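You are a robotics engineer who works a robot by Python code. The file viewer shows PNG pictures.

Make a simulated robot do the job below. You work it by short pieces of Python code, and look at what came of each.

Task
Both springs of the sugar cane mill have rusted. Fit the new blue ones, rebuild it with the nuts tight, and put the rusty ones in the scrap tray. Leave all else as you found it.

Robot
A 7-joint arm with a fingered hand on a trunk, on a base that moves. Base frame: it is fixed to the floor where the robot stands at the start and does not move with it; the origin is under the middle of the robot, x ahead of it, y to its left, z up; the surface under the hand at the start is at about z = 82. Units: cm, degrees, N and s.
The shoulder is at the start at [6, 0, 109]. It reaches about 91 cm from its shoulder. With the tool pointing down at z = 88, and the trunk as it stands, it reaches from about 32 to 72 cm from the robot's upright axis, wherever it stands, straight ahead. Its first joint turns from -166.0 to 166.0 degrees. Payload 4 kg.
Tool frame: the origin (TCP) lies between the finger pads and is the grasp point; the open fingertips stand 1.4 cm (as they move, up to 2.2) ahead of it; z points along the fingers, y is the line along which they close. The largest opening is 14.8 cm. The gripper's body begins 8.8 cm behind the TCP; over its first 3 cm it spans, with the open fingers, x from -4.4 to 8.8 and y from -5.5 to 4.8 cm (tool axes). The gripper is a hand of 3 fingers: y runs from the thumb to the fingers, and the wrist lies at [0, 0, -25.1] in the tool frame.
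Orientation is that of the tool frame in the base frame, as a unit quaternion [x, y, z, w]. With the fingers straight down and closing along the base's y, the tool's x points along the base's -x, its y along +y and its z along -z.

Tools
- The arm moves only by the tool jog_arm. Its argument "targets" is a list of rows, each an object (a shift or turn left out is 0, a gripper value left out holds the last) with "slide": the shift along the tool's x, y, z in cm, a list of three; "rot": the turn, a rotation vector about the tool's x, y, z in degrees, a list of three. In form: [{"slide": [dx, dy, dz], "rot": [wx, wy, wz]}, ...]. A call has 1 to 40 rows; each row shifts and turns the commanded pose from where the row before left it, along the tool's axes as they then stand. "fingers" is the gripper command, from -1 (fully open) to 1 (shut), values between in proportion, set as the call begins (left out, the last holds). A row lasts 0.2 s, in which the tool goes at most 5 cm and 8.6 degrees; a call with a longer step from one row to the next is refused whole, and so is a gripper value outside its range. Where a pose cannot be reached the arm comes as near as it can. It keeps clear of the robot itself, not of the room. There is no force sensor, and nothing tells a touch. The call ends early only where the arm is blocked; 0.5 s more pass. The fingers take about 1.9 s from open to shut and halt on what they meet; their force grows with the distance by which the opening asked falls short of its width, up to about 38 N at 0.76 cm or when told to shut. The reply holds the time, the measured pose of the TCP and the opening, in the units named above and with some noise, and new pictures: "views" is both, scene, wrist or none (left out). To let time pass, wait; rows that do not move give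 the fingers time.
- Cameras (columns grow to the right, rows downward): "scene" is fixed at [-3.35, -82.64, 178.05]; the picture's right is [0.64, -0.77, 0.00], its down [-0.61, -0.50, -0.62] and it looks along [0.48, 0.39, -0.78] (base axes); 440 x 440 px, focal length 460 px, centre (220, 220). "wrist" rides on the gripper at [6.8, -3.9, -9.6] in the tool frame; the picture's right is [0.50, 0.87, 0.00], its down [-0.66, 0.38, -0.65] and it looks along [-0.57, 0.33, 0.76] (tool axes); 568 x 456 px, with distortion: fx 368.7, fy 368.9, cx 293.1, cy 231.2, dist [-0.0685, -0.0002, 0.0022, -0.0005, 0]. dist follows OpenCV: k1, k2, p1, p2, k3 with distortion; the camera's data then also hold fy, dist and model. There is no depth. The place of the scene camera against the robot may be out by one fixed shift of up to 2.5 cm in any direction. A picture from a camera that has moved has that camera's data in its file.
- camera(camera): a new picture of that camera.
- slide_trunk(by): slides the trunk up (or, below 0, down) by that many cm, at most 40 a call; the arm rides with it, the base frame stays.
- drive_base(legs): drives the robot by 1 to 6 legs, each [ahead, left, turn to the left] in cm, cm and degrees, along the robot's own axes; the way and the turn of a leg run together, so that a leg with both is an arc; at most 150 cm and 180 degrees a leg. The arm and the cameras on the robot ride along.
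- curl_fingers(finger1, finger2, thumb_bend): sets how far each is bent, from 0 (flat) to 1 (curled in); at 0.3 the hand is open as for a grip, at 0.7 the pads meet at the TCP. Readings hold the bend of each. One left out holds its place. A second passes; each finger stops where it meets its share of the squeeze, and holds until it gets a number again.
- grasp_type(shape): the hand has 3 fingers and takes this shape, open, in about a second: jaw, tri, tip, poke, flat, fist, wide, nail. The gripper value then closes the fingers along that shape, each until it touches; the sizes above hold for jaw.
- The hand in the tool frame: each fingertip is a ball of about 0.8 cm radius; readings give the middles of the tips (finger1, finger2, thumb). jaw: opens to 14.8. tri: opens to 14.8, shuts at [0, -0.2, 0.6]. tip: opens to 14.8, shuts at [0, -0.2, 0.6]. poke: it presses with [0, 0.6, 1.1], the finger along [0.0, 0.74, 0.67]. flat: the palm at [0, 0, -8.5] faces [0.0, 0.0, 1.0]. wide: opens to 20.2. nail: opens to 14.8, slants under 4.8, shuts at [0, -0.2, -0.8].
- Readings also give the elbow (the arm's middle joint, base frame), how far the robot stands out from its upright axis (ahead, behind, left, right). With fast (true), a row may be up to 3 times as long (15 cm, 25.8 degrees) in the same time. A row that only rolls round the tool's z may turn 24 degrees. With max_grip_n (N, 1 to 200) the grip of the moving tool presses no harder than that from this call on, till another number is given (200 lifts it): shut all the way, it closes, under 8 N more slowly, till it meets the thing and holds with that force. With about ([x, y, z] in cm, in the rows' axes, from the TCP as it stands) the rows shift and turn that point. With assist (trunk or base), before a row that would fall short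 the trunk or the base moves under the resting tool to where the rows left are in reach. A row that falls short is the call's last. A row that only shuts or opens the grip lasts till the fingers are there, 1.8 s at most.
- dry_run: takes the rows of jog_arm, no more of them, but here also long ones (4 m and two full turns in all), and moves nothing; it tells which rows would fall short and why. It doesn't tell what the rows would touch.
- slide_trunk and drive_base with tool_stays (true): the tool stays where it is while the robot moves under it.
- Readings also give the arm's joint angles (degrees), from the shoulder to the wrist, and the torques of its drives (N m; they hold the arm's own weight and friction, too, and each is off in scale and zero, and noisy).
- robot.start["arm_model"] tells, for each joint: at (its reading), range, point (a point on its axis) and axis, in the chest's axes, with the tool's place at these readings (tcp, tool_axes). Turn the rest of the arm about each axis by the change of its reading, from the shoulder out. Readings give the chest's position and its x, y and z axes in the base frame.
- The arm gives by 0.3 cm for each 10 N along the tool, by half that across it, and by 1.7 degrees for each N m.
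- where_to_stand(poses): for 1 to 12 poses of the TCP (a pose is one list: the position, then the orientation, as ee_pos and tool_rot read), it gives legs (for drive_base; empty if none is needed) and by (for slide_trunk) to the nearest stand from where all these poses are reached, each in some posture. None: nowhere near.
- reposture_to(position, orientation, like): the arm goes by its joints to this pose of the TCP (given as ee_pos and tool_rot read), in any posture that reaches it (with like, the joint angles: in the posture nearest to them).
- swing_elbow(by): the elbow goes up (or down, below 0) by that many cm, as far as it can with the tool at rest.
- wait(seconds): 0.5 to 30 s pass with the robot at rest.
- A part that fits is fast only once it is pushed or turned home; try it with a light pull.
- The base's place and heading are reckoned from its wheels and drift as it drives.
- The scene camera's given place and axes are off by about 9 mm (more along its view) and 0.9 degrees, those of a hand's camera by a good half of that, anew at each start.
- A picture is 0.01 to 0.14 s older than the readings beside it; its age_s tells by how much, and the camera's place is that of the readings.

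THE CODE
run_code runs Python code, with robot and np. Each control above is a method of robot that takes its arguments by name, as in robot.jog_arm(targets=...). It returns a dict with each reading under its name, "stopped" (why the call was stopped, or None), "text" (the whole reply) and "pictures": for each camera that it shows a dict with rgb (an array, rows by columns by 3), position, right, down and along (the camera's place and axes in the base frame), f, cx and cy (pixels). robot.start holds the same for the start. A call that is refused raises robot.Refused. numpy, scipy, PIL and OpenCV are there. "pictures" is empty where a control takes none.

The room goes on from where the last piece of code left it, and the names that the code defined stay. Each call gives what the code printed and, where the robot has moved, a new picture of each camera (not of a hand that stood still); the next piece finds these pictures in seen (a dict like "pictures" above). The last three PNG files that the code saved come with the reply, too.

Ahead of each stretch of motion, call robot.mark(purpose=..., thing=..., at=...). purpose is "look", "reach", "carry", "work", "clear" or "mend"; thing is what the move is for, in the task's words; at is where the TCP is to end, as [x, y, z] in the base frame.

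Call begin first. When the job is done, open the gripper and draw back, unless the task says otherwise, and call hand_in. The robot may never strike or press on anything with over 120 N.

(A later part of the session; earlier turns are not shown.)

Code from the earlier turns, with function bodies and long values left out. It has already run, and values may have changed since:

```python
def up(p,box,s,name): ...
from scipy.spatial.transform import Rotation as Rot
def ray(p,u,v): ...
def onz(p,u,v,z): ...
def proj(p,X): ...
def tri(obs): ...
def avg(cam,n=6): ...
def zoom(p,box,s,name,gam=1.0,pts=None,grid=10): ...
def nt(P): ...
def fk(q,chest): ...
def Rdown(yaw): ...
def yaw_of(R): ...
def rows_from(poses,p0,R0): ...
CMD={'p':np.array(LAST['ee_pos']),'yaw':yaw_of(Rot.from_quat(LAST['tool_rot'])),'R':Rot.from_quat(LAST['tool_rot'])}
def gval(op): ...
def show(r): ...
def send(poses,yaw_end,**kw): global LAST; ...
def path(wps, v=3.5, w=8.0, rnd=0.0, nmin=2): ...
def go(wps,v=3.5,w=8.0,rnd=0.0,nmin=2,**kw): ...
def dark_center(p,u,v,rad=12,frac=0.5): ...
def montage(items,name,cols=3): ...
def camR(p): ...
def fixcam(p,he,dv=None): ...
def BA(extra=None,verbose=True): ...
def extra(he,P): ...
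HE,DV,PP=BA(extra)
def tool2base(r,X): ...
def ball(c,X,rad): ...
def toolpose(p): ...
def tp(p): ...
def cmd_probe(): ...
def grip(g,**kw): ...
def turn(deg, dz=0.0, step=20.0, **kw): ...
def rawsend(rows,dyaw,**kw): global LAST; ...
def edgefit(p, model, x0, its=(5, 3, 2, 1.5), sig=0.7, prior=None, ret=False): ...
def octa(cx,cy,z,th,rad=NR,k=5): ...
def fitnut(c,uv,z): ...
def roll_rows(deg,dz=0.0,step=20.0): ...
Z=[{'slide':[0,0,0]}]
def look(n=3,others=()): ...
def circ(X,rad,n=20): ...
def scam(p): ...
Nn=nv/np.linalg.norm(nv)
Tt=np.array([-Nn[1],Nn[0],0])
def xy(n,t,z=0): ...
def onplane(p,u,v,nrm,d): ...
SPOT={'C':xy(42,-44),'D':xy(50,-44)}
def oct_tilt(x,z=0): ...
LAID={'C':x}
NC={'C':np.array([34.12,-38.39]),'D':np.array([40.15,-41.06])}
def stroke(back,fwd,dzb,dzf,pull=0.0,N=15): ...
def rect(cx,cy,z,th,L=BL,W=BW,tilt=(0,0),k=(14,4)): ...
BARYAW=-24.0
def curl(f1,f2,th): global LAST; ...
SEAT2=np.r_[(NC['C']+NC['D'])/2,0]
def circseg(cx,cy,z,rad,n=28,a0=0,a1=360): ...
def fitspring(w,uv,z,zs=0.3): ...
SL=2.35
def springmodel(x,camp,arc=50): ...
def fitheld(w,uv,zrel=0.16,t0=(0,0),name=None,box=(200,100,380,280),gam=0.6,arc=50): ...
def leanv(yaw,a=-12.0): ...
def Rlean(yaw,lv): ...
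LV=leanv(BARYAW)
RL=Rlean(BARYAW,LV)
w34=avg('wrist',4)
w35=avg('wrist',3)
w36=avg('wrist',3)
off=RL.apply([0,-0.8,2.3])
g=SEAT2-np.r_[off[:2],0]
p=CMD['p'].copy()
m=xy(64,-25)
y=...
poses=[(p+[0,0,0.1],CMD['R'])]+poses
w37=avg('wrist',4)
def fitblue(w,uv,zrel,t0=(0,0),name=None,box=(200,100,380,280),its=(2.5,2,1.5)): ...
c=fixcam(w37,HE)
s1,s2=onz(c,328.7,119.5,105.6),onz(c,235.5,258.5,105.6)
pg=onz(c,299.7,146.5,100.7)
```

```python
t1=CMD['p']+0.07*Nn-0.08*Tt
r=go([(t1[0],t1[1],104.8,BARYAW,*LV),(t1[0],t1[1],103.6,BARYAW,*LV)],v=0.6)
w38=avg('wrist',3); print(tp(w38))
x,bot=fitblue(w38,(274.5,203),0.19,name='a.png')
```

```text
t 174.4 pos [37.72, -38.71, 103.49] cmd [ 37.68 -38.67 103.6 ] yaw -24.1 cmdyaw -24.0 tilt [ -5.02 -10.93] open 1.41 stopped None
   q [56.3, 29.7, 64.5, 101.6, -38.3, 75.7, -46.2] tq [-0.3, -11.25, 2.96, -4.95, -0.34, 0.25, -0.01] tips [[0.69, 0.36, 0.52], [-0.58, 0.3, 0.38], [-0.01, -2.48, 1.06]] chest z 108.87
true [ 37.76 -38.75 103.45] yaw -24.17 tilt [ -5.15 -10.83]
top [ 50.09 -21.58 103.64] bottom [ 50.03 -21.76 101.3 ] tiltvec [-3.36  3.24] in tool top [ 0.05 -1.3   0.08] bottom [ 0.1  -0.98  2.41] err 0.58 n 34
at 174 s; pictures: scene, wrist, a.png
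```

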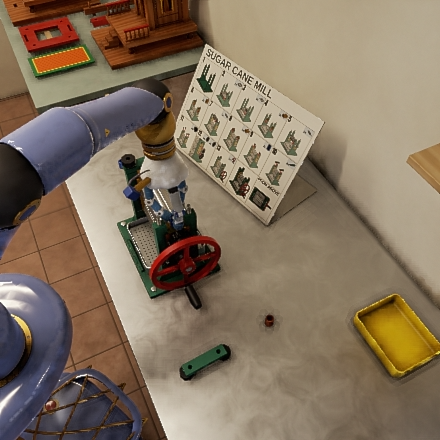

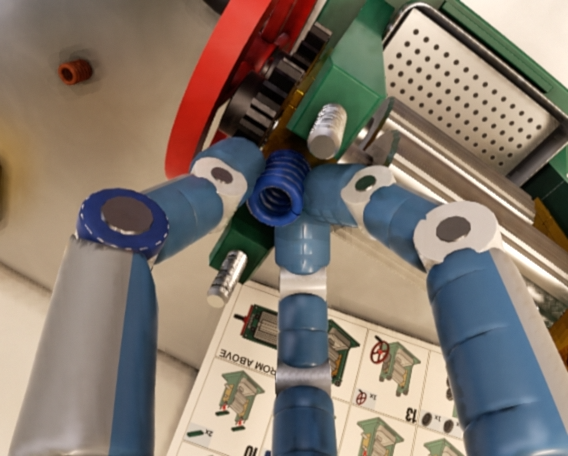

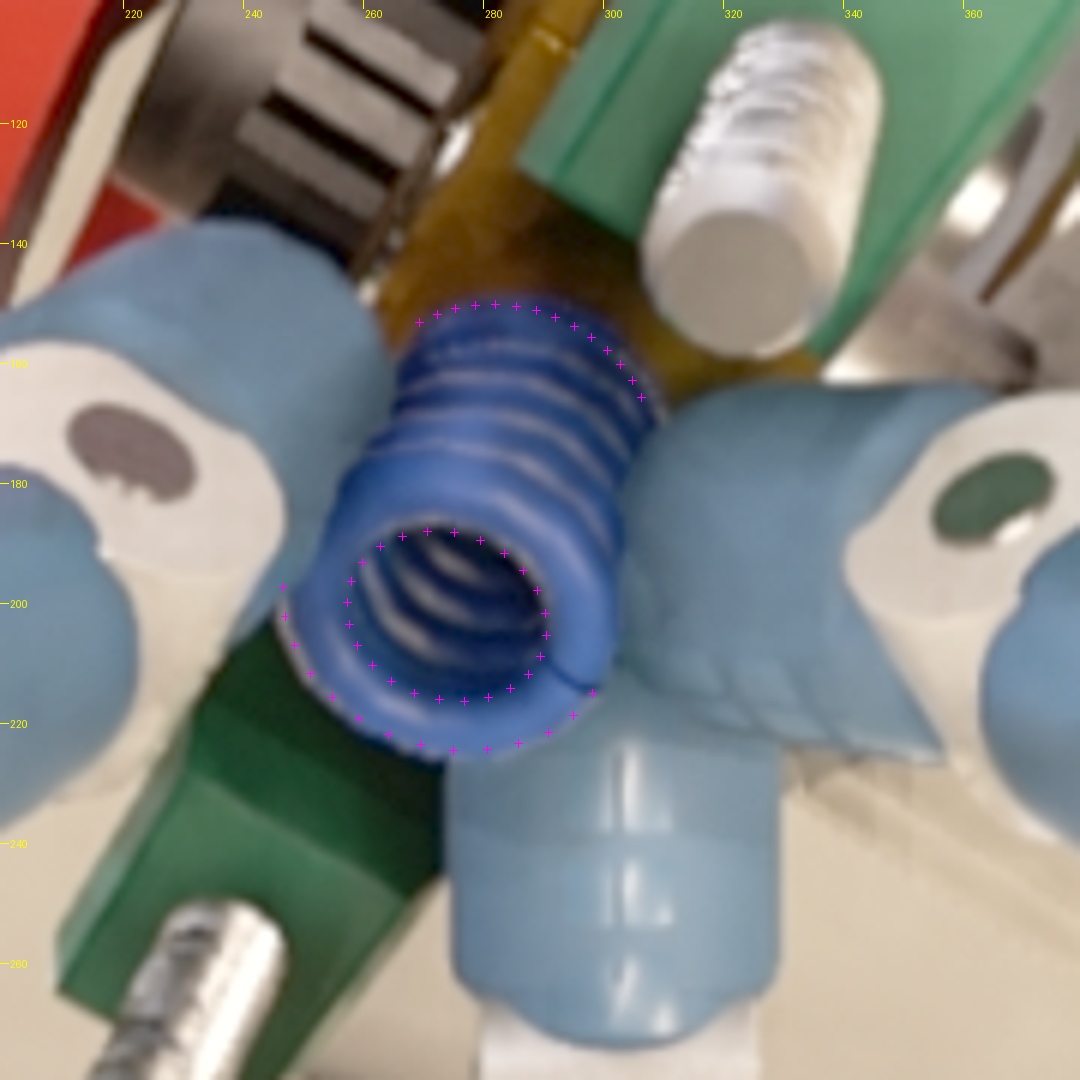

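```python
r=go([(t1[0],t1[1],102.85,BARYAW,*LV)],v=0.4)
w39=avg('wrist',3); print(tp(w39)); x,bot=fitblue(w39,(274.5,203),0.19)
r=curl(0.685,0.685,0.53)
w40=avg('wrist',3); print(tp(w40))
x,bot=fitblue(w40,(274.5,203),103.05-toolpose(w40)[0][2],name='a.png')
```

```text
t 175.6 pos [37.61, -38.63, 102.78] cmd [ 37.68 -38.67 102.85] yaw -24.1 cmdyaw -24.0 tilt [ -5.04 -11.04] open 1.4 stopped None
   q [56.0, 30.1, 64.0, 102.3, -38.8, 74.9, -45.6] tq [-0.52, -9.59, 2.28, -4.31, -0.17, 0.24, 0.02] tips [[0.69, 0.36, 0.52], [-0.58, 0.3, 0.38], [-0.01, -2.48, 1.06]] chest z 108.87
true [ 37.76 -38.77 102.83] yaw -24.21 tilt [ -5.02 -10.97]
top [ 49.97 -21.57 103.02] bottom [ 49.99 -21.7  100.67] tiltvec [-3.07  0.86] in tool top [ 0.18 -1.26  0.08] bottom [ 0.16 -0.89  2.4 ] err 0.29 n 28
t 176.9 pos [37.68, -38.64, 102.72] cmd [ 37.68 -38.67 102.85] yaw -24.1 cmdyaw -24.0 tilt [ -5.02 -10.93] open 3.08 stopped None
   q [56.0, 30.1, 64.0, 102.4, -38.8, 74.7, -45.6] tq [-0.37, -11.26, 3.1, -5.13, -0.26, 0.2, -0.02] tips [[1.04, 0.61, 0.52], [-0.93, 0.49, 0.54], [0.01, -3.95, 0.62]] chest z 108.87
   bend [0.68, 0.68, 0.53]
true [ 37.74 -38.9  102.66] yaw -24.20 tilt [ -4.97 -10.9 ]
top [ 49.83 -21.76 103.05] bottom [ 50.01 -21.8  100.71] tiltvec [-2.59 -3.52] in tool top [ 0.35 -1.37 -0.1 ] bottom [ 0.17 -0.91  2.2 ] err 0.40 n 31
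at 177 s; pictures: scene, wrist, a.png
```

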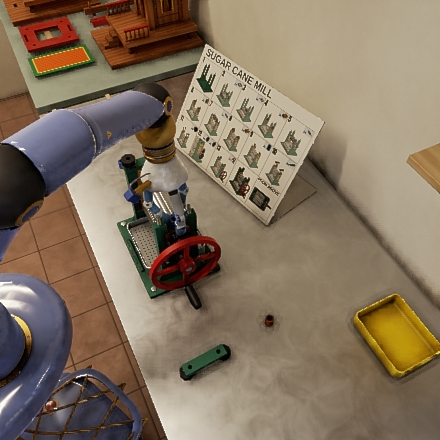

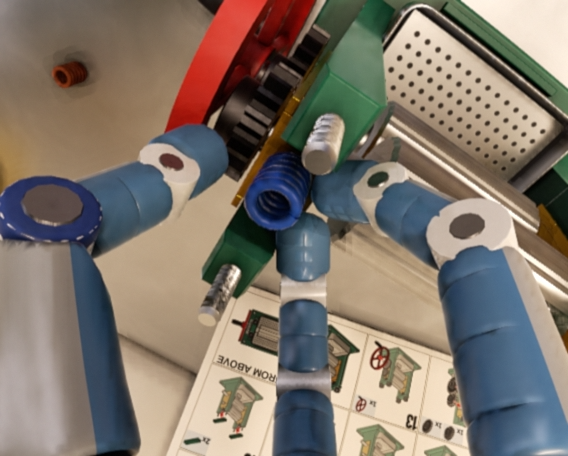

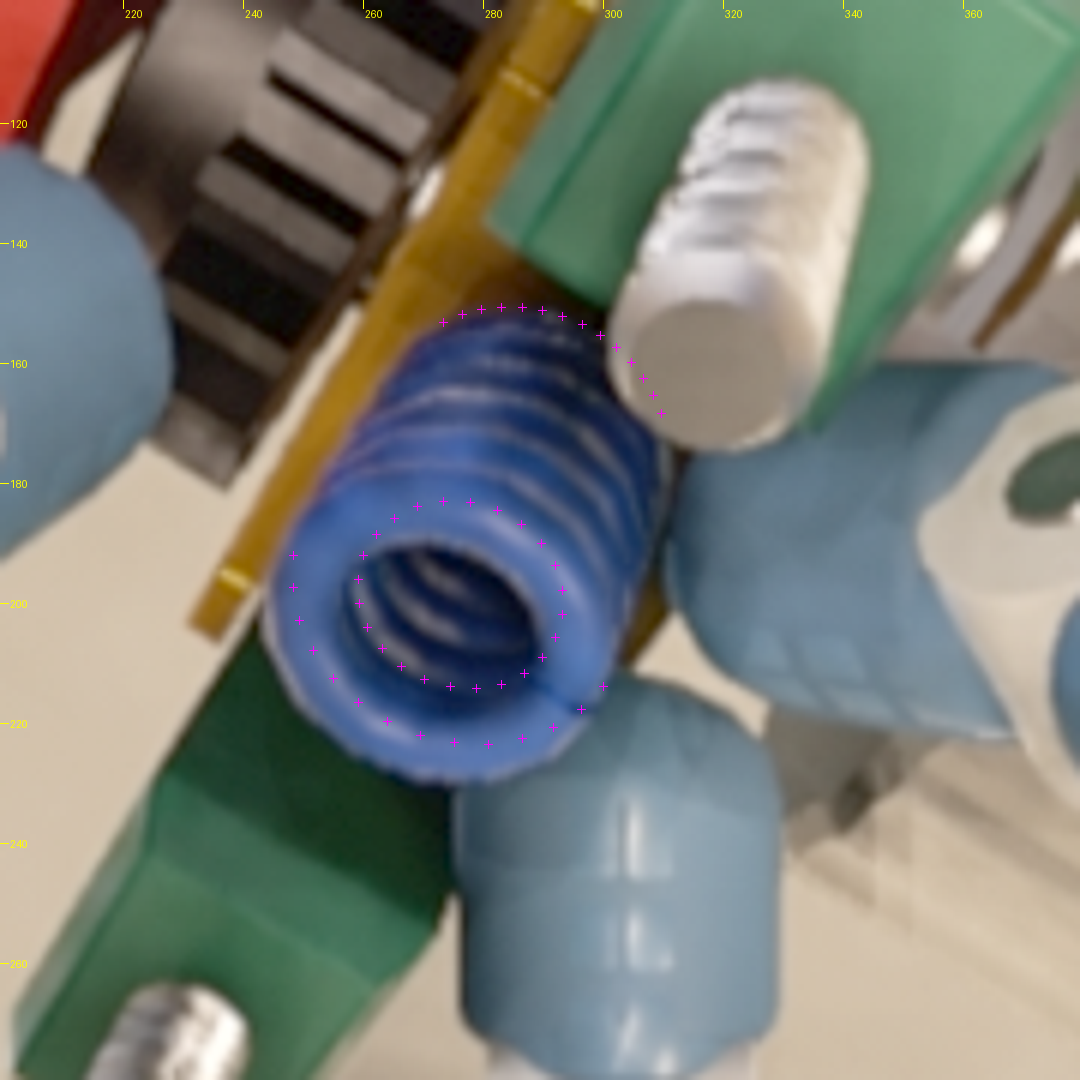

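```python
p=CMD['p'].copy()+0.25*Tt
robot.mark(purpose='clear',thing='new blue spring',at=[float(p[0]),float(p[1]),108.3])
r=go([(p[0],p[1],103.6,BARYAW,*LV),(p[0]+0.3*Tt[0],p[1]+0.3*Tt[1],108.3,BARYAW,*LV*0.6)],v=1.6)
w41=avg('wrist',3); print(tp(w41)); zoom(w41,(200,40,400,260),5,'a.png',0.6,grid=20)
NC['A']=np.array([40.99,-22.87]); NC['B']=NC['A']+NC['D']-NC['C']; d=NC['A']
robot.mark(purpose='reach',thing='third nut of the sugar cane mill',at=[*map(float,d),106.55])
r=go([(38.6,-33,111.5,-90),(d[0],d[1],111.5,-235),(d[0],d[1],109.3,-256.4)],rnd=2.5,w=8.2,fingers=gval(4.6),max_grip_n=200)
w42=avg('wrist',3); print(tp(w42)); c=fixcam(w42,HE)
for k in 'AB':
    x,u,e,E=fitnut(c,proj(c,np.r_[NC[k],106.45])[0],106.45); print(k,x,u,e,len(E),onz(c,*u,106.45))
```

```text
t 178.4 pos [37.89, -38.23, 108.12] cmd [ 37.9  -38.17 108.3 ] yaw -24.1 cmdyaw -24.0 tilt [-2.87 -6.87] open 3.16 stopped None
   q [62.1, 26.9, 69.9, 97.3, -32.2, 78.9, -51.6] tq [0.24, -10.77, 3.15, -5.31, -0.14, 0.21, -0.07] tips [[1.04, 0.61, 0.52], [-0.93, 0.49, 0.54], [0.0, -3.97, 0.65]] chest z 108.86
true [ 38.05 -38.24 108.04] yaw -24.14 tilt [-2.73 -6.7 ]
t 184.9 pos [41.05, -22.86, 109.04] cmd [ 40.99 -22.87 109.3 ] yaw 103.2 cmdyaw -256.4 tilt [ 0.02 -0.16] open 4.62 stopped None
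   q [-7.7, 15.4, -0.9, 92.2, 0.2, 72.5, 173.3] tq [-0.2, -12.0, 0.05, -6.22, -0.17, 0.06, 0.0] tips [[2.67, 1.63, 0.61], [-2.69, 1.58, 0.6], [-0.09, -3.12, 0.66]] chest z 108.83
true [ 41.01 -22.88 108.95] yaw 103.22 tilt [-0.04  0.01]
A [ 41.1  -22.92 106.38  20.67] [303.89 179.3 ] 0.24972837197656084 40 [ 41.14 -22.95 106.45]
B [ 47.11 -25.6  106.45  20.33] [220.78   4.37] 0.03311229837177734 21 [ 47.11 -25.6  106.45]
at 185 s; pictures: scene, wrist, a.png
```

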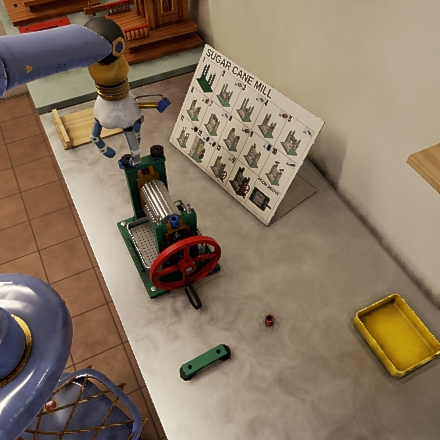

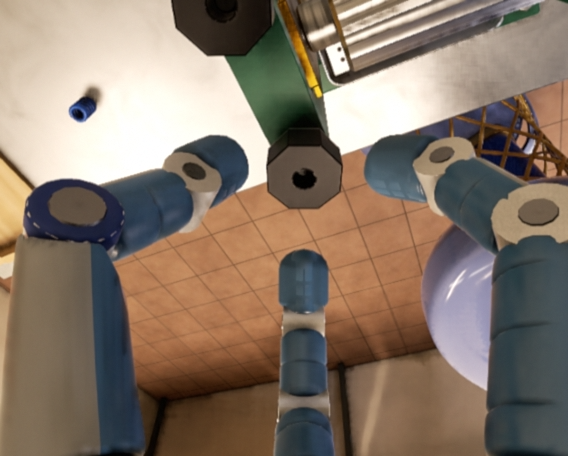

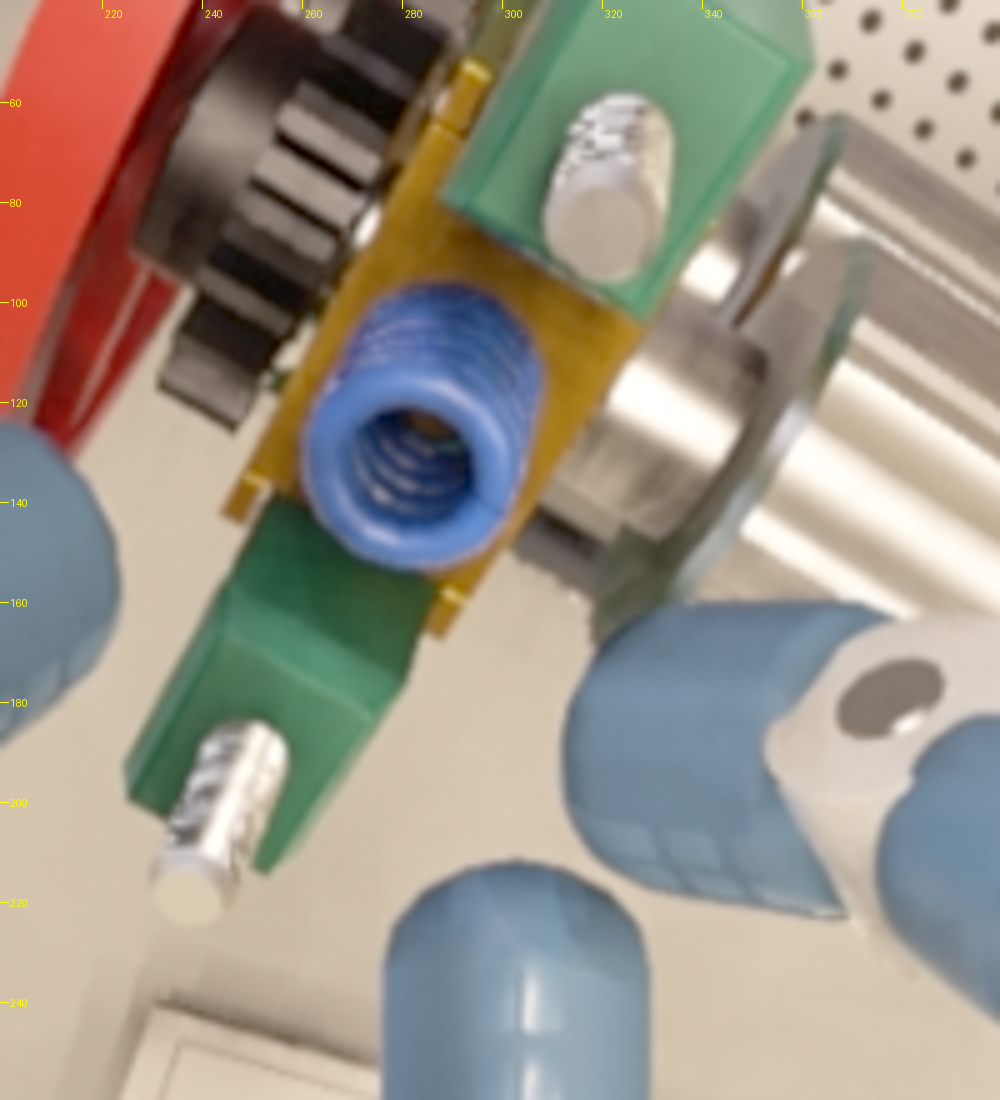

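```python
NC['A']=np.array([41.06,-22.91]); NC['B']=NC['A']+np.array([6.02,-2.68]); d=NC['A']
r=go([(d[0],d[1],106.72,-241.4)],v=1.3,w=6)
w43=look(3)
```

```text
t 186.2 pos [41.18, -22.99, 106.5] cmd [ 41.06 -22.91 106.72] yaw 118.6 cmdyaw -241.4 tilt [0.22 0.14] open 4.62 stopped None
   q [-5.9, 16.5, 1.0, 95.2, -0.3, 68.2, 158.2] tq [-0.89, -12.32, -0.24, -6.01, -0.13, -0.03, -0.04] tips [[2.67, 1.63, 0.61], [-2.69, 1.58, 0.6], [-0.09, -3.12, 0.66]] chest z 108.83
true [ 41.15 -23.   106.5 ] yaw 118.54 tilt [0.19 0.09]
  held/near nut [ 41.11 -22.95 106.46  20.12] px [305.32 223.49] err 0.46 n 38 rel [-0.03  0.05 -0.05] ang-yaw 36.6
at 186 s; pictures: scene, wrist
```

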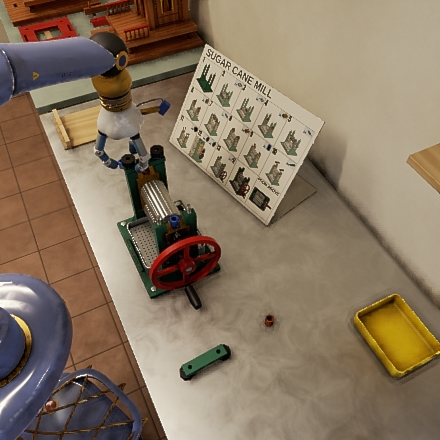

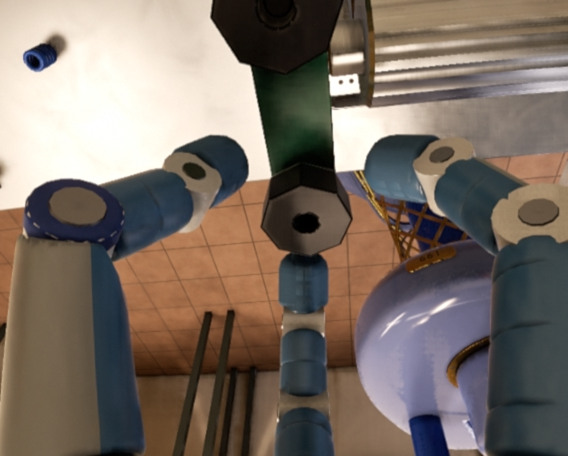

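```python
robot.mark(purpose='work',thing='third nut of the sugar cane mill',at=[41.06,-22.91,107.3])
r=rawsend(Z+roll_rows(315,0.05,20),315,fingers=1.0,max_grip_n=200); print(r['elbow'])
w44=look(2)
```

```text
t 191.1 pos [41.25, -22.95, 106.63] cmd [ 41.06 -22.91 106.77] yaw 73.6 cmdyaw 73.6 tilt [0.11 0.23] open 2.64 stopped None
   q [31.2, 22.7, 49.2, 95.2, -18.0, 70.4, -141.8] tq [0.36, -12.22, 1.61, -5.7, -0.52, 0.78, -0.06] tips [[1.84, 1.0, 0.51], [-1.7, 0.98, 0.39], [-0.09, -1.77, 0.45]] chest z 108.91
[11.45, -33.49, 139.1]
true [ 41.22 -22.96 106.52] yaw 73.51 tilt [0.09 0.02]
  held/near nut [ 41.08 -23.08 106.58  20.49] px [311.13 222.51] err 0.22 n 35 rel [-0.14 -0.12  0.06] ang-yaw 37.0
at 191 s; pictures: scene, wrist
```

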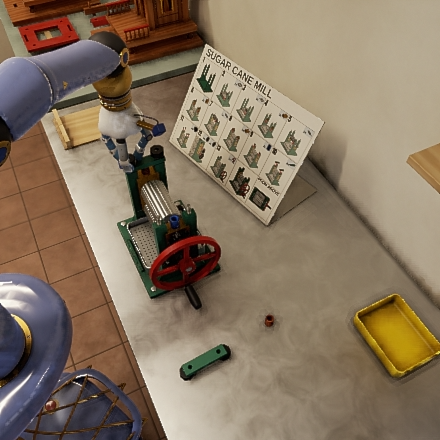

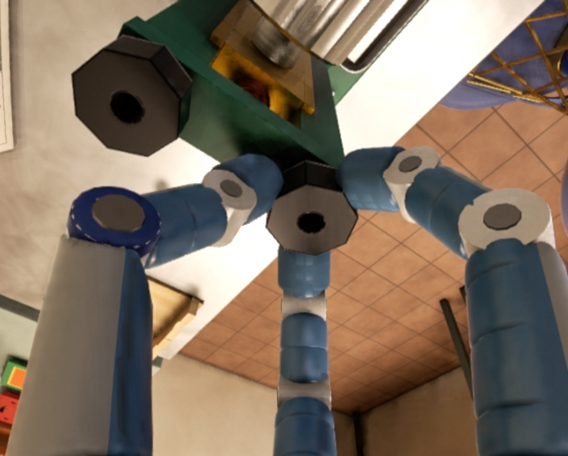

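```python
r=stroke(-315,300,0.0,0.09)
r=stroke(-300,300,0.0,0.09)
r=stroke(-300,300,0.0,0.09)
r=stroke(-300,300,0.0,0.2,pull=0.2,N=12)
w45=look(3,'B')
```

```text
t 196.0 pos [41.2, -22.97, 106.46] cmd [ 41.06 -22.91 106.77] yaw 118.3 cmdyaw -241.4 tilt [ 0. -0.] open 4.3 stopped None
   q [-8.2, 16.6, -1.8, 95.1, 0.5, 68.3, 157.7] tq [-0.68, -13.4, -0.52, -5.83, -0.16, -0.09, -0.09] tips [[2.57, 1.5, 0.63], [-2.66, 1.45, 0.55], [-0.05, -2.92, 0.58]] chest z 108.88
t 200.8 pos [41.19, -22.93, 106.59] cmd [ 41.06 -22.91 106.86] yaw 58.7 cmdyaw 58.6 tilt [-0.16  0.04] open 2.59 stopped None
   q [29.0, 21.7, 45.8, 95.0, -16.3, 70.4, -128.4] tq [-0.21, -12.6, 1.93, -6.24, -0.08, -0.3, 0.01] tips [[1.82, 0.97, 0.57], [-1.96, 1.18, 0.54], [0.02, -2.04, 0.51]] chest z 108.92
t 205.5 pos [41.05, -23.04, 106.68] cmd [ 41.06 -22.91 106.86] yaw 118.4 cmdyaw -241.4 tilt [-0.2   0.12] open 4.3 stopped None
   q [-8.6, 16.6, -2.4, 94.9, 0.9, 68.7, 157.4] tq [0.12, -12.33, -0.55, -6.27, -0.15, -0.09, -0.05] tips [[2.56, 1.55, 0.62], [-2.41, 1.44, 0.57], [-0.04, -2.86, 0.59]] chest z 108.85
t 210.3 pos [40.99, -22.95, 106.68] cmd [ 41.06 -22.91 106.95] yaw 58.7 cmdyaw 58.6 tilt [-0.47  0.13] open 2.71 stopped None
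   q [27.8, 21.3, 44.2, 94.8, -15.4, 70.6, -129.2] tq [0.55, -12.41, 1.53, -7.86, -0.66, -0.89, -0.02] tips [[1.74, 1.01, 0.61], [-1.81, 1.13, 0.61], [0.0, -2.02, 0.5]] chest z 108.84
t 214.9 pos [41.14, -22.97, 106.78] cmd [ 41.06 -22.91 106.95] yaw 118.2 cmdyaw -241.4 tilt [0.16 0.04] open 4.16 stopped None
   q [-10.0, 16.4, -4.2, 95.2, 1.3, 68.4, 157.0] tq [-0.13, -13.02, -0.28, -5.73, -0.11, 0.0, -0.06] tips [[2.59, 1.42, 0.59], [-2.57, 1.44, 0.64], [-0.02, -2.92, 0.62]] chest z 108.92
t 219.3 pos [41.11, -23.03, 106.8] cmd [ 41.06 -22.91 107.04] yaw 58.6 cmdyaw 58.6 tilt [0. 0.] open 2.4 stopped None
   q [28.5, 21.3, 45.1, 94.9, -15.9, 70.4, -128.8] tq [-1.21, -11.06, 2.52, -6.48, 0.13, -0.53, -0.06] tips [[1.67, 1.0, 0.5], [-1.81, 1.04, 0.57], [0.04, -1.83, 0.61]] chest z 108.87
t 224.0 pos [41.14, -22.91, 106.84] cmd [ 41.06 -22.91 107.04] yaw 118.4 cmdyaw -241.4 tilt [-0.1   0.06] open 4.17 stopped None
   q [-8.9, 16.5, -2.6, 94.8, 0.8, 68.8, 157.4] tq [-0.09, -12.2, -0.05, -5.73, -0.13, -0.11, -0.08] tips [[2.59, 1.57, 0.58], [-2.51, 1.59, 0.61], [-0.05, -3.09, 0.56]] chest z 108.92
t 228.6 pos [41.17, -22.86, 107.35] cmd [ 41.06 -22.91 107.44] yaw 58.4 cmdyaw 58.6 tilt [-0.04 -0.16] open 2.23 stopped None
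   q [27.1, 20.7, 43.4, 94.3, -15.1, 71.0, -129.2] tq [-0.47, -12.04, 1.6, -5.71, -0.15, -0.02, 0.03] tips [[1.7, 1.15, 0.68], [-1.76, 1.11, 0.71], [0.03, -1.86, 0.69]] chest z 108.92
true [ 41.28 -23.   107.26] yaw 58.49 tilt [-0.  -0.1]
  held/near nut [ 41.15 -22.91 107.21   4.22] px [309.88 224.3 ] err 0.28 n 32 rel [-0.13  0.09 -0.04] ang-yaw 35.7
   B [ 47.17 -25.7  106.48  21.17] px [118.91 144.3 ] err 0.20 n 40
at 229 s; pictures: scene, wrist
```

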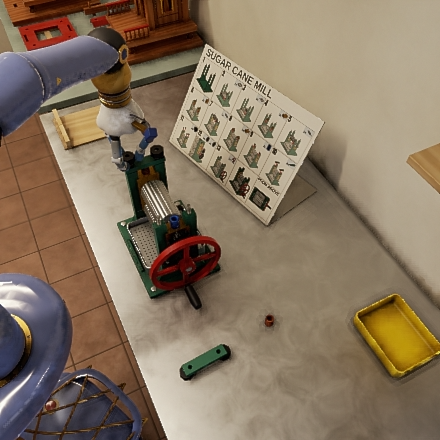

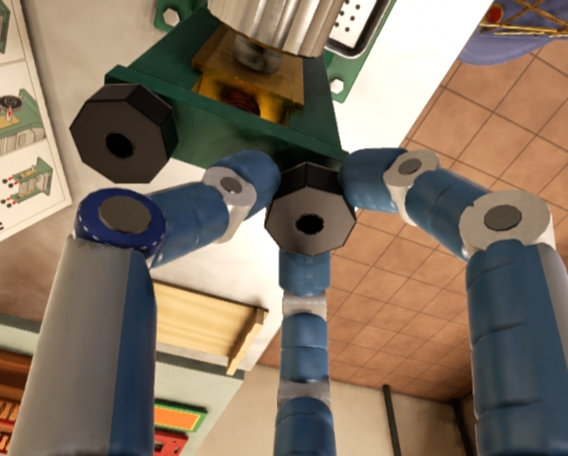

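```python
SPOT['A']=xy(42,9); SPOT['B']=xy(50.3,9)
def clearance(r):
    P,R,pts=fk(r['joint angles'],np.array(r['chest position'])); e,wr=np.array(r['elbow']),pts[5]
    L=np.linspace(0,1,40)[:,None]*(wr-e)+e
    T=[xy(n,t,106.5) for n in (46.75,53.35) for t in (-4.5,-21.5)]+[xy(50,-27.5,102.2)]
    print('elbow',nt(e),'forearm axis to mill tops',np.array([np.linalg.norm(L-t,axis=1).min() for t in T]))
p=CMD['p'].copy(); d=SPOT['A']
robot.mark(purpose='carry',thing='third nut of the sugar cane mill',at=[*map(float,d[:2]),83.9])
r=go([(p[0],p[1],p[2]+3.6,50),(d[0],d[1],110,-25),(d[0],d[1],85.0,-90)],rnd=2.0,v=2.6,w=8.2,max_grip_n=8); clearance(r)
w46=look(3)
```

```text
t 233.5 pos [42.08, -8.69, 84.8] cmd [42.07 -8.64 85.  ] yaw -90.0 cmdyaw -90.0 tilt [ 0.16 -0.16] open 2.35 stopped None
   q [-15.1, 42.1, 11.2, 97.3, -11.5, 41.6, 31.9] tq [-0.05, -17.46, 0.53, -4.53, -0.17, -0.07, -0.05] tips [[1.91, 1.1, 0.6], [-1.8, 1.14, 0.65], [0.0, -1.92, 0.61]] chest z 109.0
elbow [ 27.63 -10.56 131.68] forearm axis to mill tops [14.25 27.76 17.99 30.83 35.79]
true [42.17 -8.98 84.8 ] yaw -90.06 tilt [ 0.21 -0.13]
  held/near nut [42.27 -8.85 84.89 35.16] px [310.59 223.6 ] err 0.32 n 37 rel [0.1  0.13 0.09] ang-yaw 35.2
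at 233 s; pictures: scene, wrist
```

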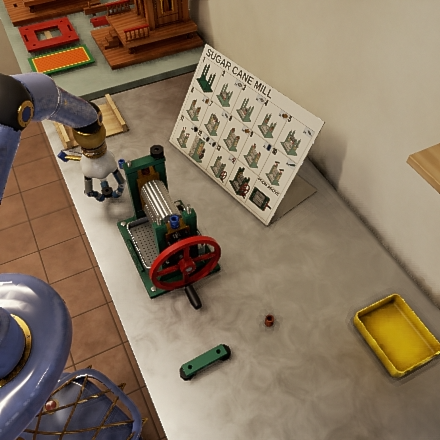

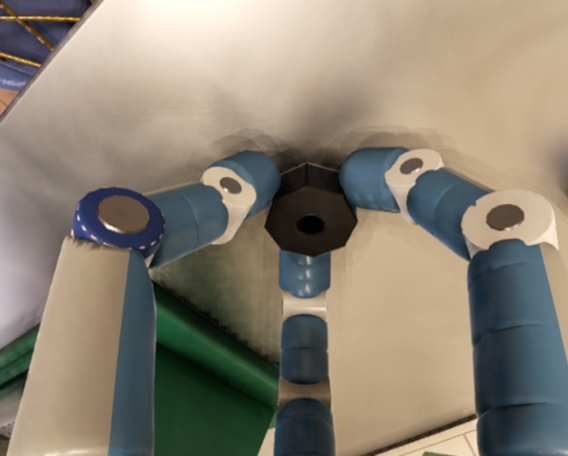

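```python
d=SPOT['A']
r=go([(d[0],d[1],83.92,-90)],v=0.5)
r=grip(gval(4.6),max_grip_n=8)
w47=avg('wrist',3); print(tp(w47)); c=fixcam(w47,HE); x,u,e,E=fitnut(c,(310,223),83.85); print(x,u,e,len(E)); LAID['A']=x
p=CMD['p'].copy(); d=NC['B']
robot.mark(purpose='reach',thing='fourth nut of the sugar cane mill',at=[*map(float,d),106.7])
r=go([(p[0],p[1],111.3,-165),(d[0],d[1],111.3,-235),(d[0],d[1],106.72,-241.4)],rnd=2.2,v=3.2,w=8.2,fingers=gval(4.5),max_grip_n=200); clearance(r)
w48=look(3)
```

```text
t 234.5 pos [42.32, -8.77, 83.74] cmd [42.07 -8.64 83.92] yaw -89.8 cmdyaw -90.0 tilt [ 0.16 -0.16] open 2.34 stopped None
   q [-15.4, 43.4, 10.9, 97.2, -11.8, 40.5, 32.1] tq [-0.31, -17.17, 0.75, -4.07, -0.09, -0.04, -0.04] tips [[1.91, 1.1, 0.6], [-1.98, 1.08, 0.59], [0.0, -1.92, 0.61]] chest z 109.0
t 235.7 pos [42.33, -8.77, 83.75] cmd [42.07 -8.64 83.92] yaw -89.8 cmdyaw -90.0 tilt [ 0.16 -0.16] open 4.67 stopped None
   q [-15.4, 43.3, 10.9, 97.2, -11.8, 40.4, 32.1] tq [-0.21, -16.89, 0.76, -4.67, -0.06, 0.04, -0.03] tips [[2.73, 1.55, 0.61], [-2.8, 1.6, 0.65], [0.0, -3.13, 0.66]] chest z 109.0
true [42.2  -8.73 83.69] yaw -89.93 tilt [ 0.1 -0.1]
[42.34 -8.63 83.73 36.13] [311.2  223.63] 0.4016368653002146 40
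t 240.3 pos [46.97, -25.64, 106.38] cmd [ 47.08 -25.59 106.72] yaw 118.4 cmdyaw -241.4 tilt [-0.1   0.06] open 4.65 stopped None
   q [-16.1, 27.6, -19.4, 80.7, 9.4, 73.5, 147.4] tq [-0.58, -15.41, -1.5, -5.72, -0.18, -0.13, -0.05] tips [[2.73, 1.55, 0.61], [-2.75, 1.51, 0.62], [0.0, -3.13, 0.66]] chest z 108.95
elbow [ 23.41 -15.77 137.36] forearm axis to mill tops [25.69 29.92 24.83 30.06 36.83]
true [ 47.12 -25.87 106.27] yaw 118.47 tilt [-0.2  0.2]
  held/near nut [ 47.2  -25.79 106.55  22.95] px [302.74 227.94] err 0.30 n 34 rel [0.09 0.08 0.28] ang-yaw 39.5
at 240 s; pictures: scene, wrist
```

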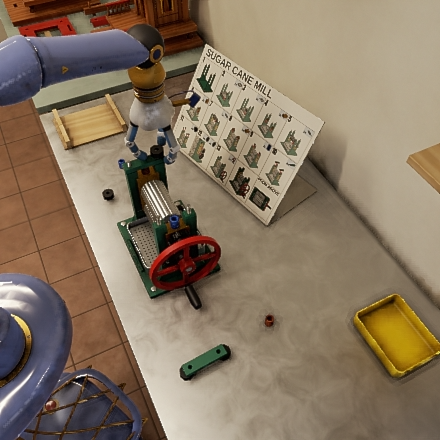

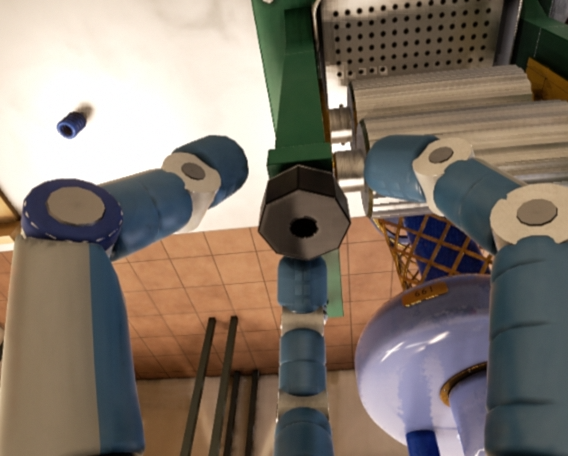

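```python
robot.mark(purpose='work',thing='fourth nut of the sugar cane mill',at=[47.15,-25.53,107.3])
NC['B']=np.array([47.14,-25.54])
s_=CMD['R'].inv().apply(np.r_[NC['B']-CMD['p'][:2],0.05])
r=rawsend([{'slide':list(map(float,s_))}]+Z+roll_rows(315,0.05,20),315,fingers=1.0,max_grip_n=200); clearance(r)
w49=look(2)
r=stroke(-315,300,0.0,0.09)
r=stroke(-300,300,0.0,0.09); clearance(r)
```

```text
t 245.5 pos [47.19, -25.46, 106.5] cmd [ 47.14 -25.54 106.82] yaw 73.3 cmdyaw 73.6 tilt [-0.09 -0.07] open 2.69 stopped None
   q [24.3, 31.7, 41.5, 80.4, -21.0, 75.9, -145.7] tq [0.44, -16.84, 2.84, -7.49, -0.39, -0.51, 0.02] tips [[1.81, 0.86, 0.53], [-1.67, 1.1, 0.5], [-0.01, -1.88, 0.36]] chest z 108.96
elbow [ 28.16 -24.83 136.12] forearm axis to mill tops [25.82 28.58 25.02 29.57 35.29]
true [ 47.18 -25.55 106.29] yaw 73.47 tilt [-0.01  0.01]
  held/near nut [ 47.1  -25.66 106.44  23.31] px [309.26 224.09] err 0.26 n 37 rel [-0.08 -0.11  0.15] ang-yaw 39.8
t 250.2 pos [47.08, -25.61, 106.56] cmd [ 47.14 -25.54 106.82] yaw 118.6 cmdyaw -241.4 tilt [0.16 0.04] open 4.31 stopped None
   q [-17.4, 27.7, -21.1, 80.3, 10.1, 73.7, 147.0] tq [-0.55, -14.69, -1.6, -5.82, -0.17, -0.07, -0.01] tips [[2.49, 1.43, 0.58], [-2.55, 1.47, 0.52], [0.0, -2.96, 0.62]] chest z 108.97
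t 255.0 pos [47.31, -25.67, 106.54] cmd [ 47.14 -25.54 106.91] yaw 58.4 cmdyaw 58.6 tilt [-0.16  0.04] open 2.68 stopped None
   q [21.9, 30.6, 37.2, 80.1, -18.5, 75.5, -132.5] tq [0.54, -15.33, 1.85, -5.66, -0.45, 0.34, -0.02] tips [[1.8, 1.09, 0.45], [-1.83, 0.99, 0.67], [0.03, -1.86, 0.53]] chest z 109.0
t 259.6 pos [47.34, -25.65, 106.58] cmd [ 47.14 -25.54 106.91] yaw 118.4 cmdyaw -241.4 tilt [0.31 0.08] open 4.36 stopped None
   q [-16.6, 27.5, -19.9, 80.3, 9.5, 73.6, 147.5] tq [0.01, -14.73, -1.41, -5.82, -0.14, -0.09, -0.05] tips [[2.49, 1.47, 0.59], [-2.47, 1.5, 0.62], [-0.02, -2.94, 0.6]] chest z 108.94
t 264.7 pos [47.08, -25.62, 106.58] cmd [ 47.14 -25.54 107.  ] yaw 58.9 cmdyaw 58.6 tilt [0.2  0.11] open 2.61 stopped None
   q [22.5, 30.3, 37.8, 80.4, -18.6, 75.5, -132.9] tq [-0.63, -14.51, 2.93, -6.84, 0.04, -0.84, -0.05] tips [[1.65, 1.03, 0.66], [-1.9, 1.07, 0.6], [0.01, -1.9, 0.57]] chest z 108.84
elbow [ 28.08 -24.28 136.4 ] forearm axis to mill tops [26.05 28.79 25.26 29.69 35.49]
at 265 s; pictures: scene, wrist
```

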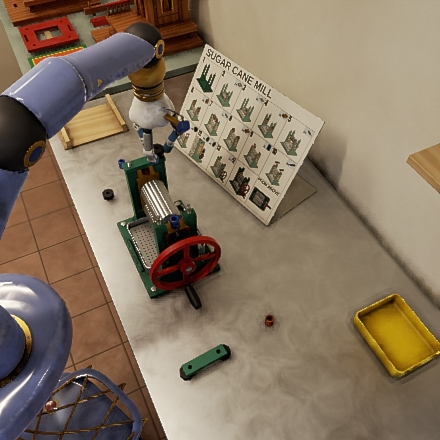

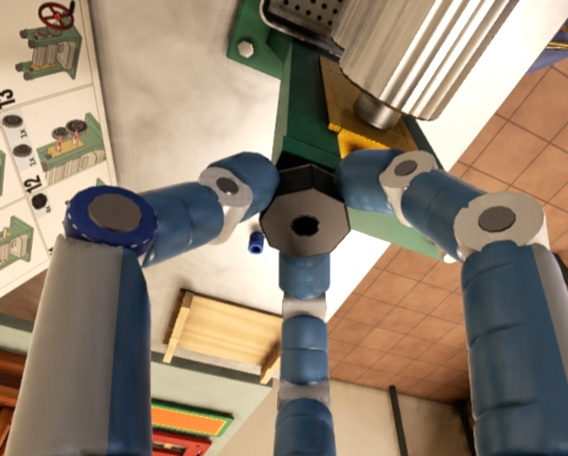

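```python
r=stroke(-300,300,0.0,0.09)
r=stroke(-300,300,0.0,0.2,pull=0.2,N=12)
w50=look(3)
```

```text
t 269.3 pos [47.19, -25.55, 106.71] cmd [ 47.14 -25.54 107.  ] yaw 118.4 cmdyaw -241.4 tilt [0.08 0.35] open 4.35 stopped None
   q [-17.3, 27.6, -21.1, 80.1, 10.4, 74.1, 146.8] tq [-0.62, -15.5, -1.54, -5.85, -0.11, -0.12, -0.03] tips [[2.58, 1.53, 0.63], [-2.6, 1.48, 0.52], [0.05, -2.93, 0.47]] chest z 108.84
t 274.1 pos [47.13, -25.74, 106.69] cmd [ 47.14 -25.54 107.09] yaw 58.6 cmdyaw 58.6 tilt [0. 0.] open 2.45 stopped None
   q [21.5, 30.5, 36.7, 79.9, -18.3, 75.7, -133.0] tq [-1.19, -15.7, 3.44, -6.92, 0.1, -0.53, -0.01] tips [[1.78, 1.02, 0.56], [-1.79, 0.97, 0.58], [-0.02, -1.8, 0.55]] chest z 109.08
t 278.8 pos [47.17, -25.54, 106.73] cmd [ 47.14 -25.54 107.09] yaw 118.4 cmdyaw -241.4 tilt [ 0.1  -0.06] open 4.38 stopped None
   q [-16.5, 27.5, -19.8, 80.1, 9.4, 74.0, 147.6] tq [0.16, -14.81, -1.14, -6.32, -0.17, -0.05, -0.06] tips [[2.56, 1.5, 0.61], [-2.63, 1.47, 0.65], [-0.05, -2.81, 0.52]] chest z 109.08
t 283.9 pos [47.25, -25.52, 107.24] cmd [ 47.14 -25.54 107.49] yaw 58.7 cmdyaw 58.6 tilt [-0.04 -0.16] open 2.66 stopped None
   q [22.0, 30.6, 37.9, 79.2, -19.0, 76.6, -132.4] tq [-0.51, -14.69, 2.01, -5.85, -0.09, -0.01, 0.03] tips [[1.75, 1.08, 0.54], [-1.82, 1.14, 0.61], [0.04, -1.95, 0.54]] chest z 108.94
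true [ 47.22 -25.81 107.2 ] yaw 58.55 tilt [ 0.02 -0.28]
  held/near nut [ 47.09 -25.7  107.19   6.1 ] px [310.   225.41] err 0.22 n 36 rel [-0.13  0.11 -0.02] ang-yaw 37.6
at 284 s; pictures: scene, wrist
```

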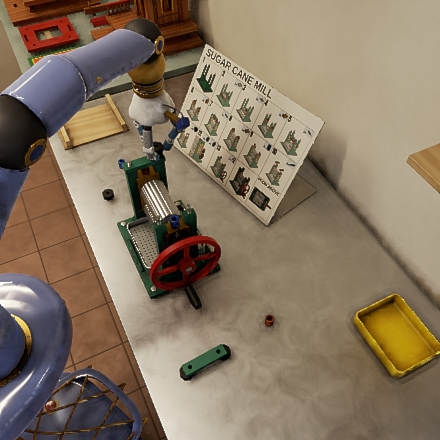

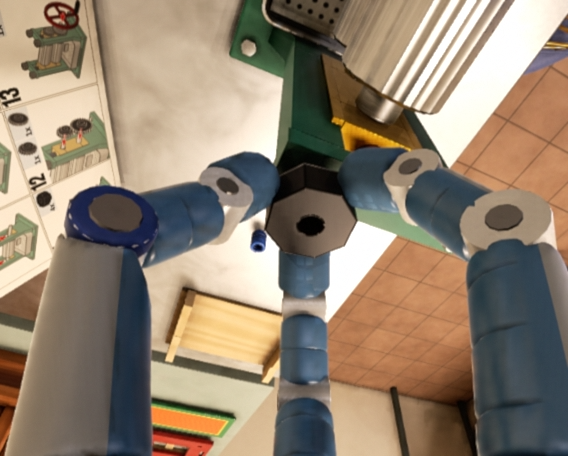

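```python
p=CMD['p'].copy(); d=SPOT['B']
robot.mark(purpose='carry',thing='fourth nut of the sugar cane mill',at=[*map(float,d[:2]),83.9])
r=go([(p[0],p[1],p[2]+3.6,50),(d[0],d[1],110,-25),(d[0],d[1],85.2,-90)],rnd=2.0,v=2.6,w=8.2,max_grip_n=8); clearance(r)
w51=look(3)
```

```text
t 288.8 pos [49.65, -12.08, 84.71] cmd [ 49.67 -11.98  85.2 ] yaw -90.0 cmdyaw -90.0 tilt [0. 0.] open 2.62 stopped None
   q [-13.7, 49.6, 5.1, 80.8, -5.0, 49.6, 20.1] tq [-0.87, -19.22, 0.05, -5.2, -0.13, -0.03, 0.0] tips [[1.96, 1.05, 0.46], [-1.88, 1.14, 0.57], [0.04, -1.95, 0.54]] chest z 108.94
elbow [ 30.76  -9.84 128.06] forearm axis to mill tops [11.95 25.25 13.71 27.57 33.25]
true [ 49.67 -12.09  84.78] yaw -89.94 tilt [0.05 0.12]
  held/near nut [ 49.88 -12.19  84.64  37.91] px [309.74 224.79] err 0.38 n 37 rel [ 0.21 -0.09 -0.14] ang-yaw 37.8
at 289 s; pictures: scene, wrist
```

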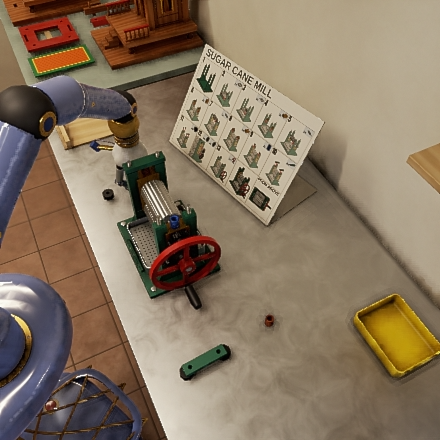

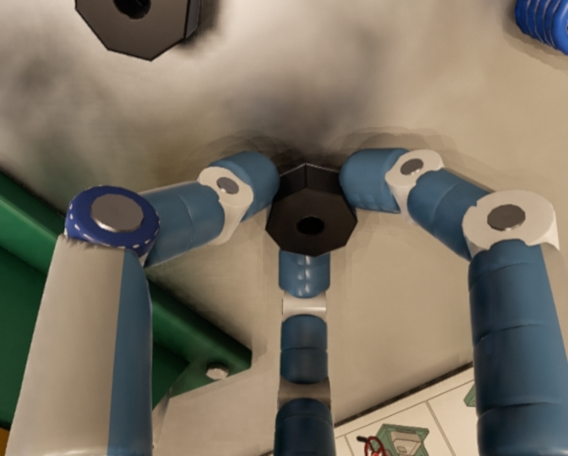

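```python
d=SPOT['B']
r=go([(d[0],d[1],84.25,-90)],v=0.5)
r=grip(gval(4.6),max_grip_n=8)
w52=avg('wrist',3); print(tp(w52)); c=fixcam(w52,HE); x,u,e,E=fitnut(c,(310,224),83.85); print(x,u,e,len(E)); LAID['B']=x
YL=-204.0
SEAT1=np.r_[(NC['A']+NC['B'])/2,0]; g=SEAT1-0.62*Tt; p=CMD['p'].copy()
robot.mark(purpose='reach',thing='left crossbar of the sugar cane mill',at=[*map(float,g[:2]),104.6])
r=go([(p[0],p[1],111,-155),(g[0],g[1],111,-200),(g[0],g[1],108,YL)],rnd=2.2,v=3.2,w=8.2,fingers=gval(6.5),max_grip_n=12); clearance(r)
w53=avg('wrist',4); print(tp(w53)); c=fixcam(w53,HE); P,R=toolpose(w53)
x,e,E=edgefit(c,lambda x:rect(*x),[SEAT1[0],SEAT1[1],104.42,-24],its=(6,4,2,1.5),prior=[1,1,.3,5],ret=True); print(x,e,len(E),nt(x[:3]),'in tool',R.inv().apply(x[:3]-P))
zoom(w53,(190,20,420,280),4.3,'a.png',0.7,pts=E,grid=20)
```

```text
t 290.1 pos [49.79, -12.07, 83.9] cmd [ 49.67 -11.98  84.25] yaw -90.0 cmdyaw -90.0 tilt [ 0.08 -0.08] open 2.62 stopped None
   q [-13.8, 50.6, 5.0, 80.7, -5.1, 48.8, 20.2] tq [-0.76, -18.52, 0.3, -5.33, -0.06, 0.1, 0.0] tips [[1.96, 1.05, 0.46], [-1.88, 1.14, 0.57], [0.04, -1.95, 0.54]] chest z 108.94
t 291.3 pos [49.78, -12.06, 83.91] cmd [ 49.67 -11.98  84.25] yaw -90.0 cmdyaw -90.0 tilt [ 0.08 -0.08] open 4.69 stopped None
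   q [-13.8, 50.6, 5.0, 80.6, -5.1, 48.8, 20.2] tq [-0.41, -18.85, 0.39, -5.1, -0.08, 0.02, -0.03] tips [[2.64, 1.5, 0.57], [-2.67, 1.6, 0.61], [0.03, -2.96, 0.5]] chest z 108.94
true [ 49.83 -12.19  83.95] yaw -90.02 tilt [ 0.26 -0.01]
[ 49.99 -12.05  83.88  38.14] [312.44 221.05] 0.2300593374988501 33
t 294.9 pos [43.87, -24.99, 107.74] cmd [ 43.85 -24.79 108.  ] yaw 155.8 cmdyaw -204.0 tilt [-0.02 -0.11] open 6.58 stopped None
   q [-20.1, 21.4, -21.3, 87.7, 7.7, 72.5, 111.9] tq [-0.39, -13.28, -1.63, -6.02, -0.07, 0.05, -0.05] tips [[3.47, 2.01, 0.62], [-3.47, 2.02, 0.6], [0.0, -3.98, 0.52]] chest z 108.94
elbow [ 20.57 -17.18 139.3 ] forearm axis to mill tops [26.43 30.94 26.43 31.18 37.87]
true [ 43.75 -25.1  107.66] yaw 155.62 tilt [-0.12 -0.16]
[ 44.01 -24.35 104.35 -23.95] 0.07991746646347767 34 [ 50.09  -4.6  104.35] in tool [-0.07 -0.81  3.3 ]
at 295 s; pictures: scene, wrist, a.png
```

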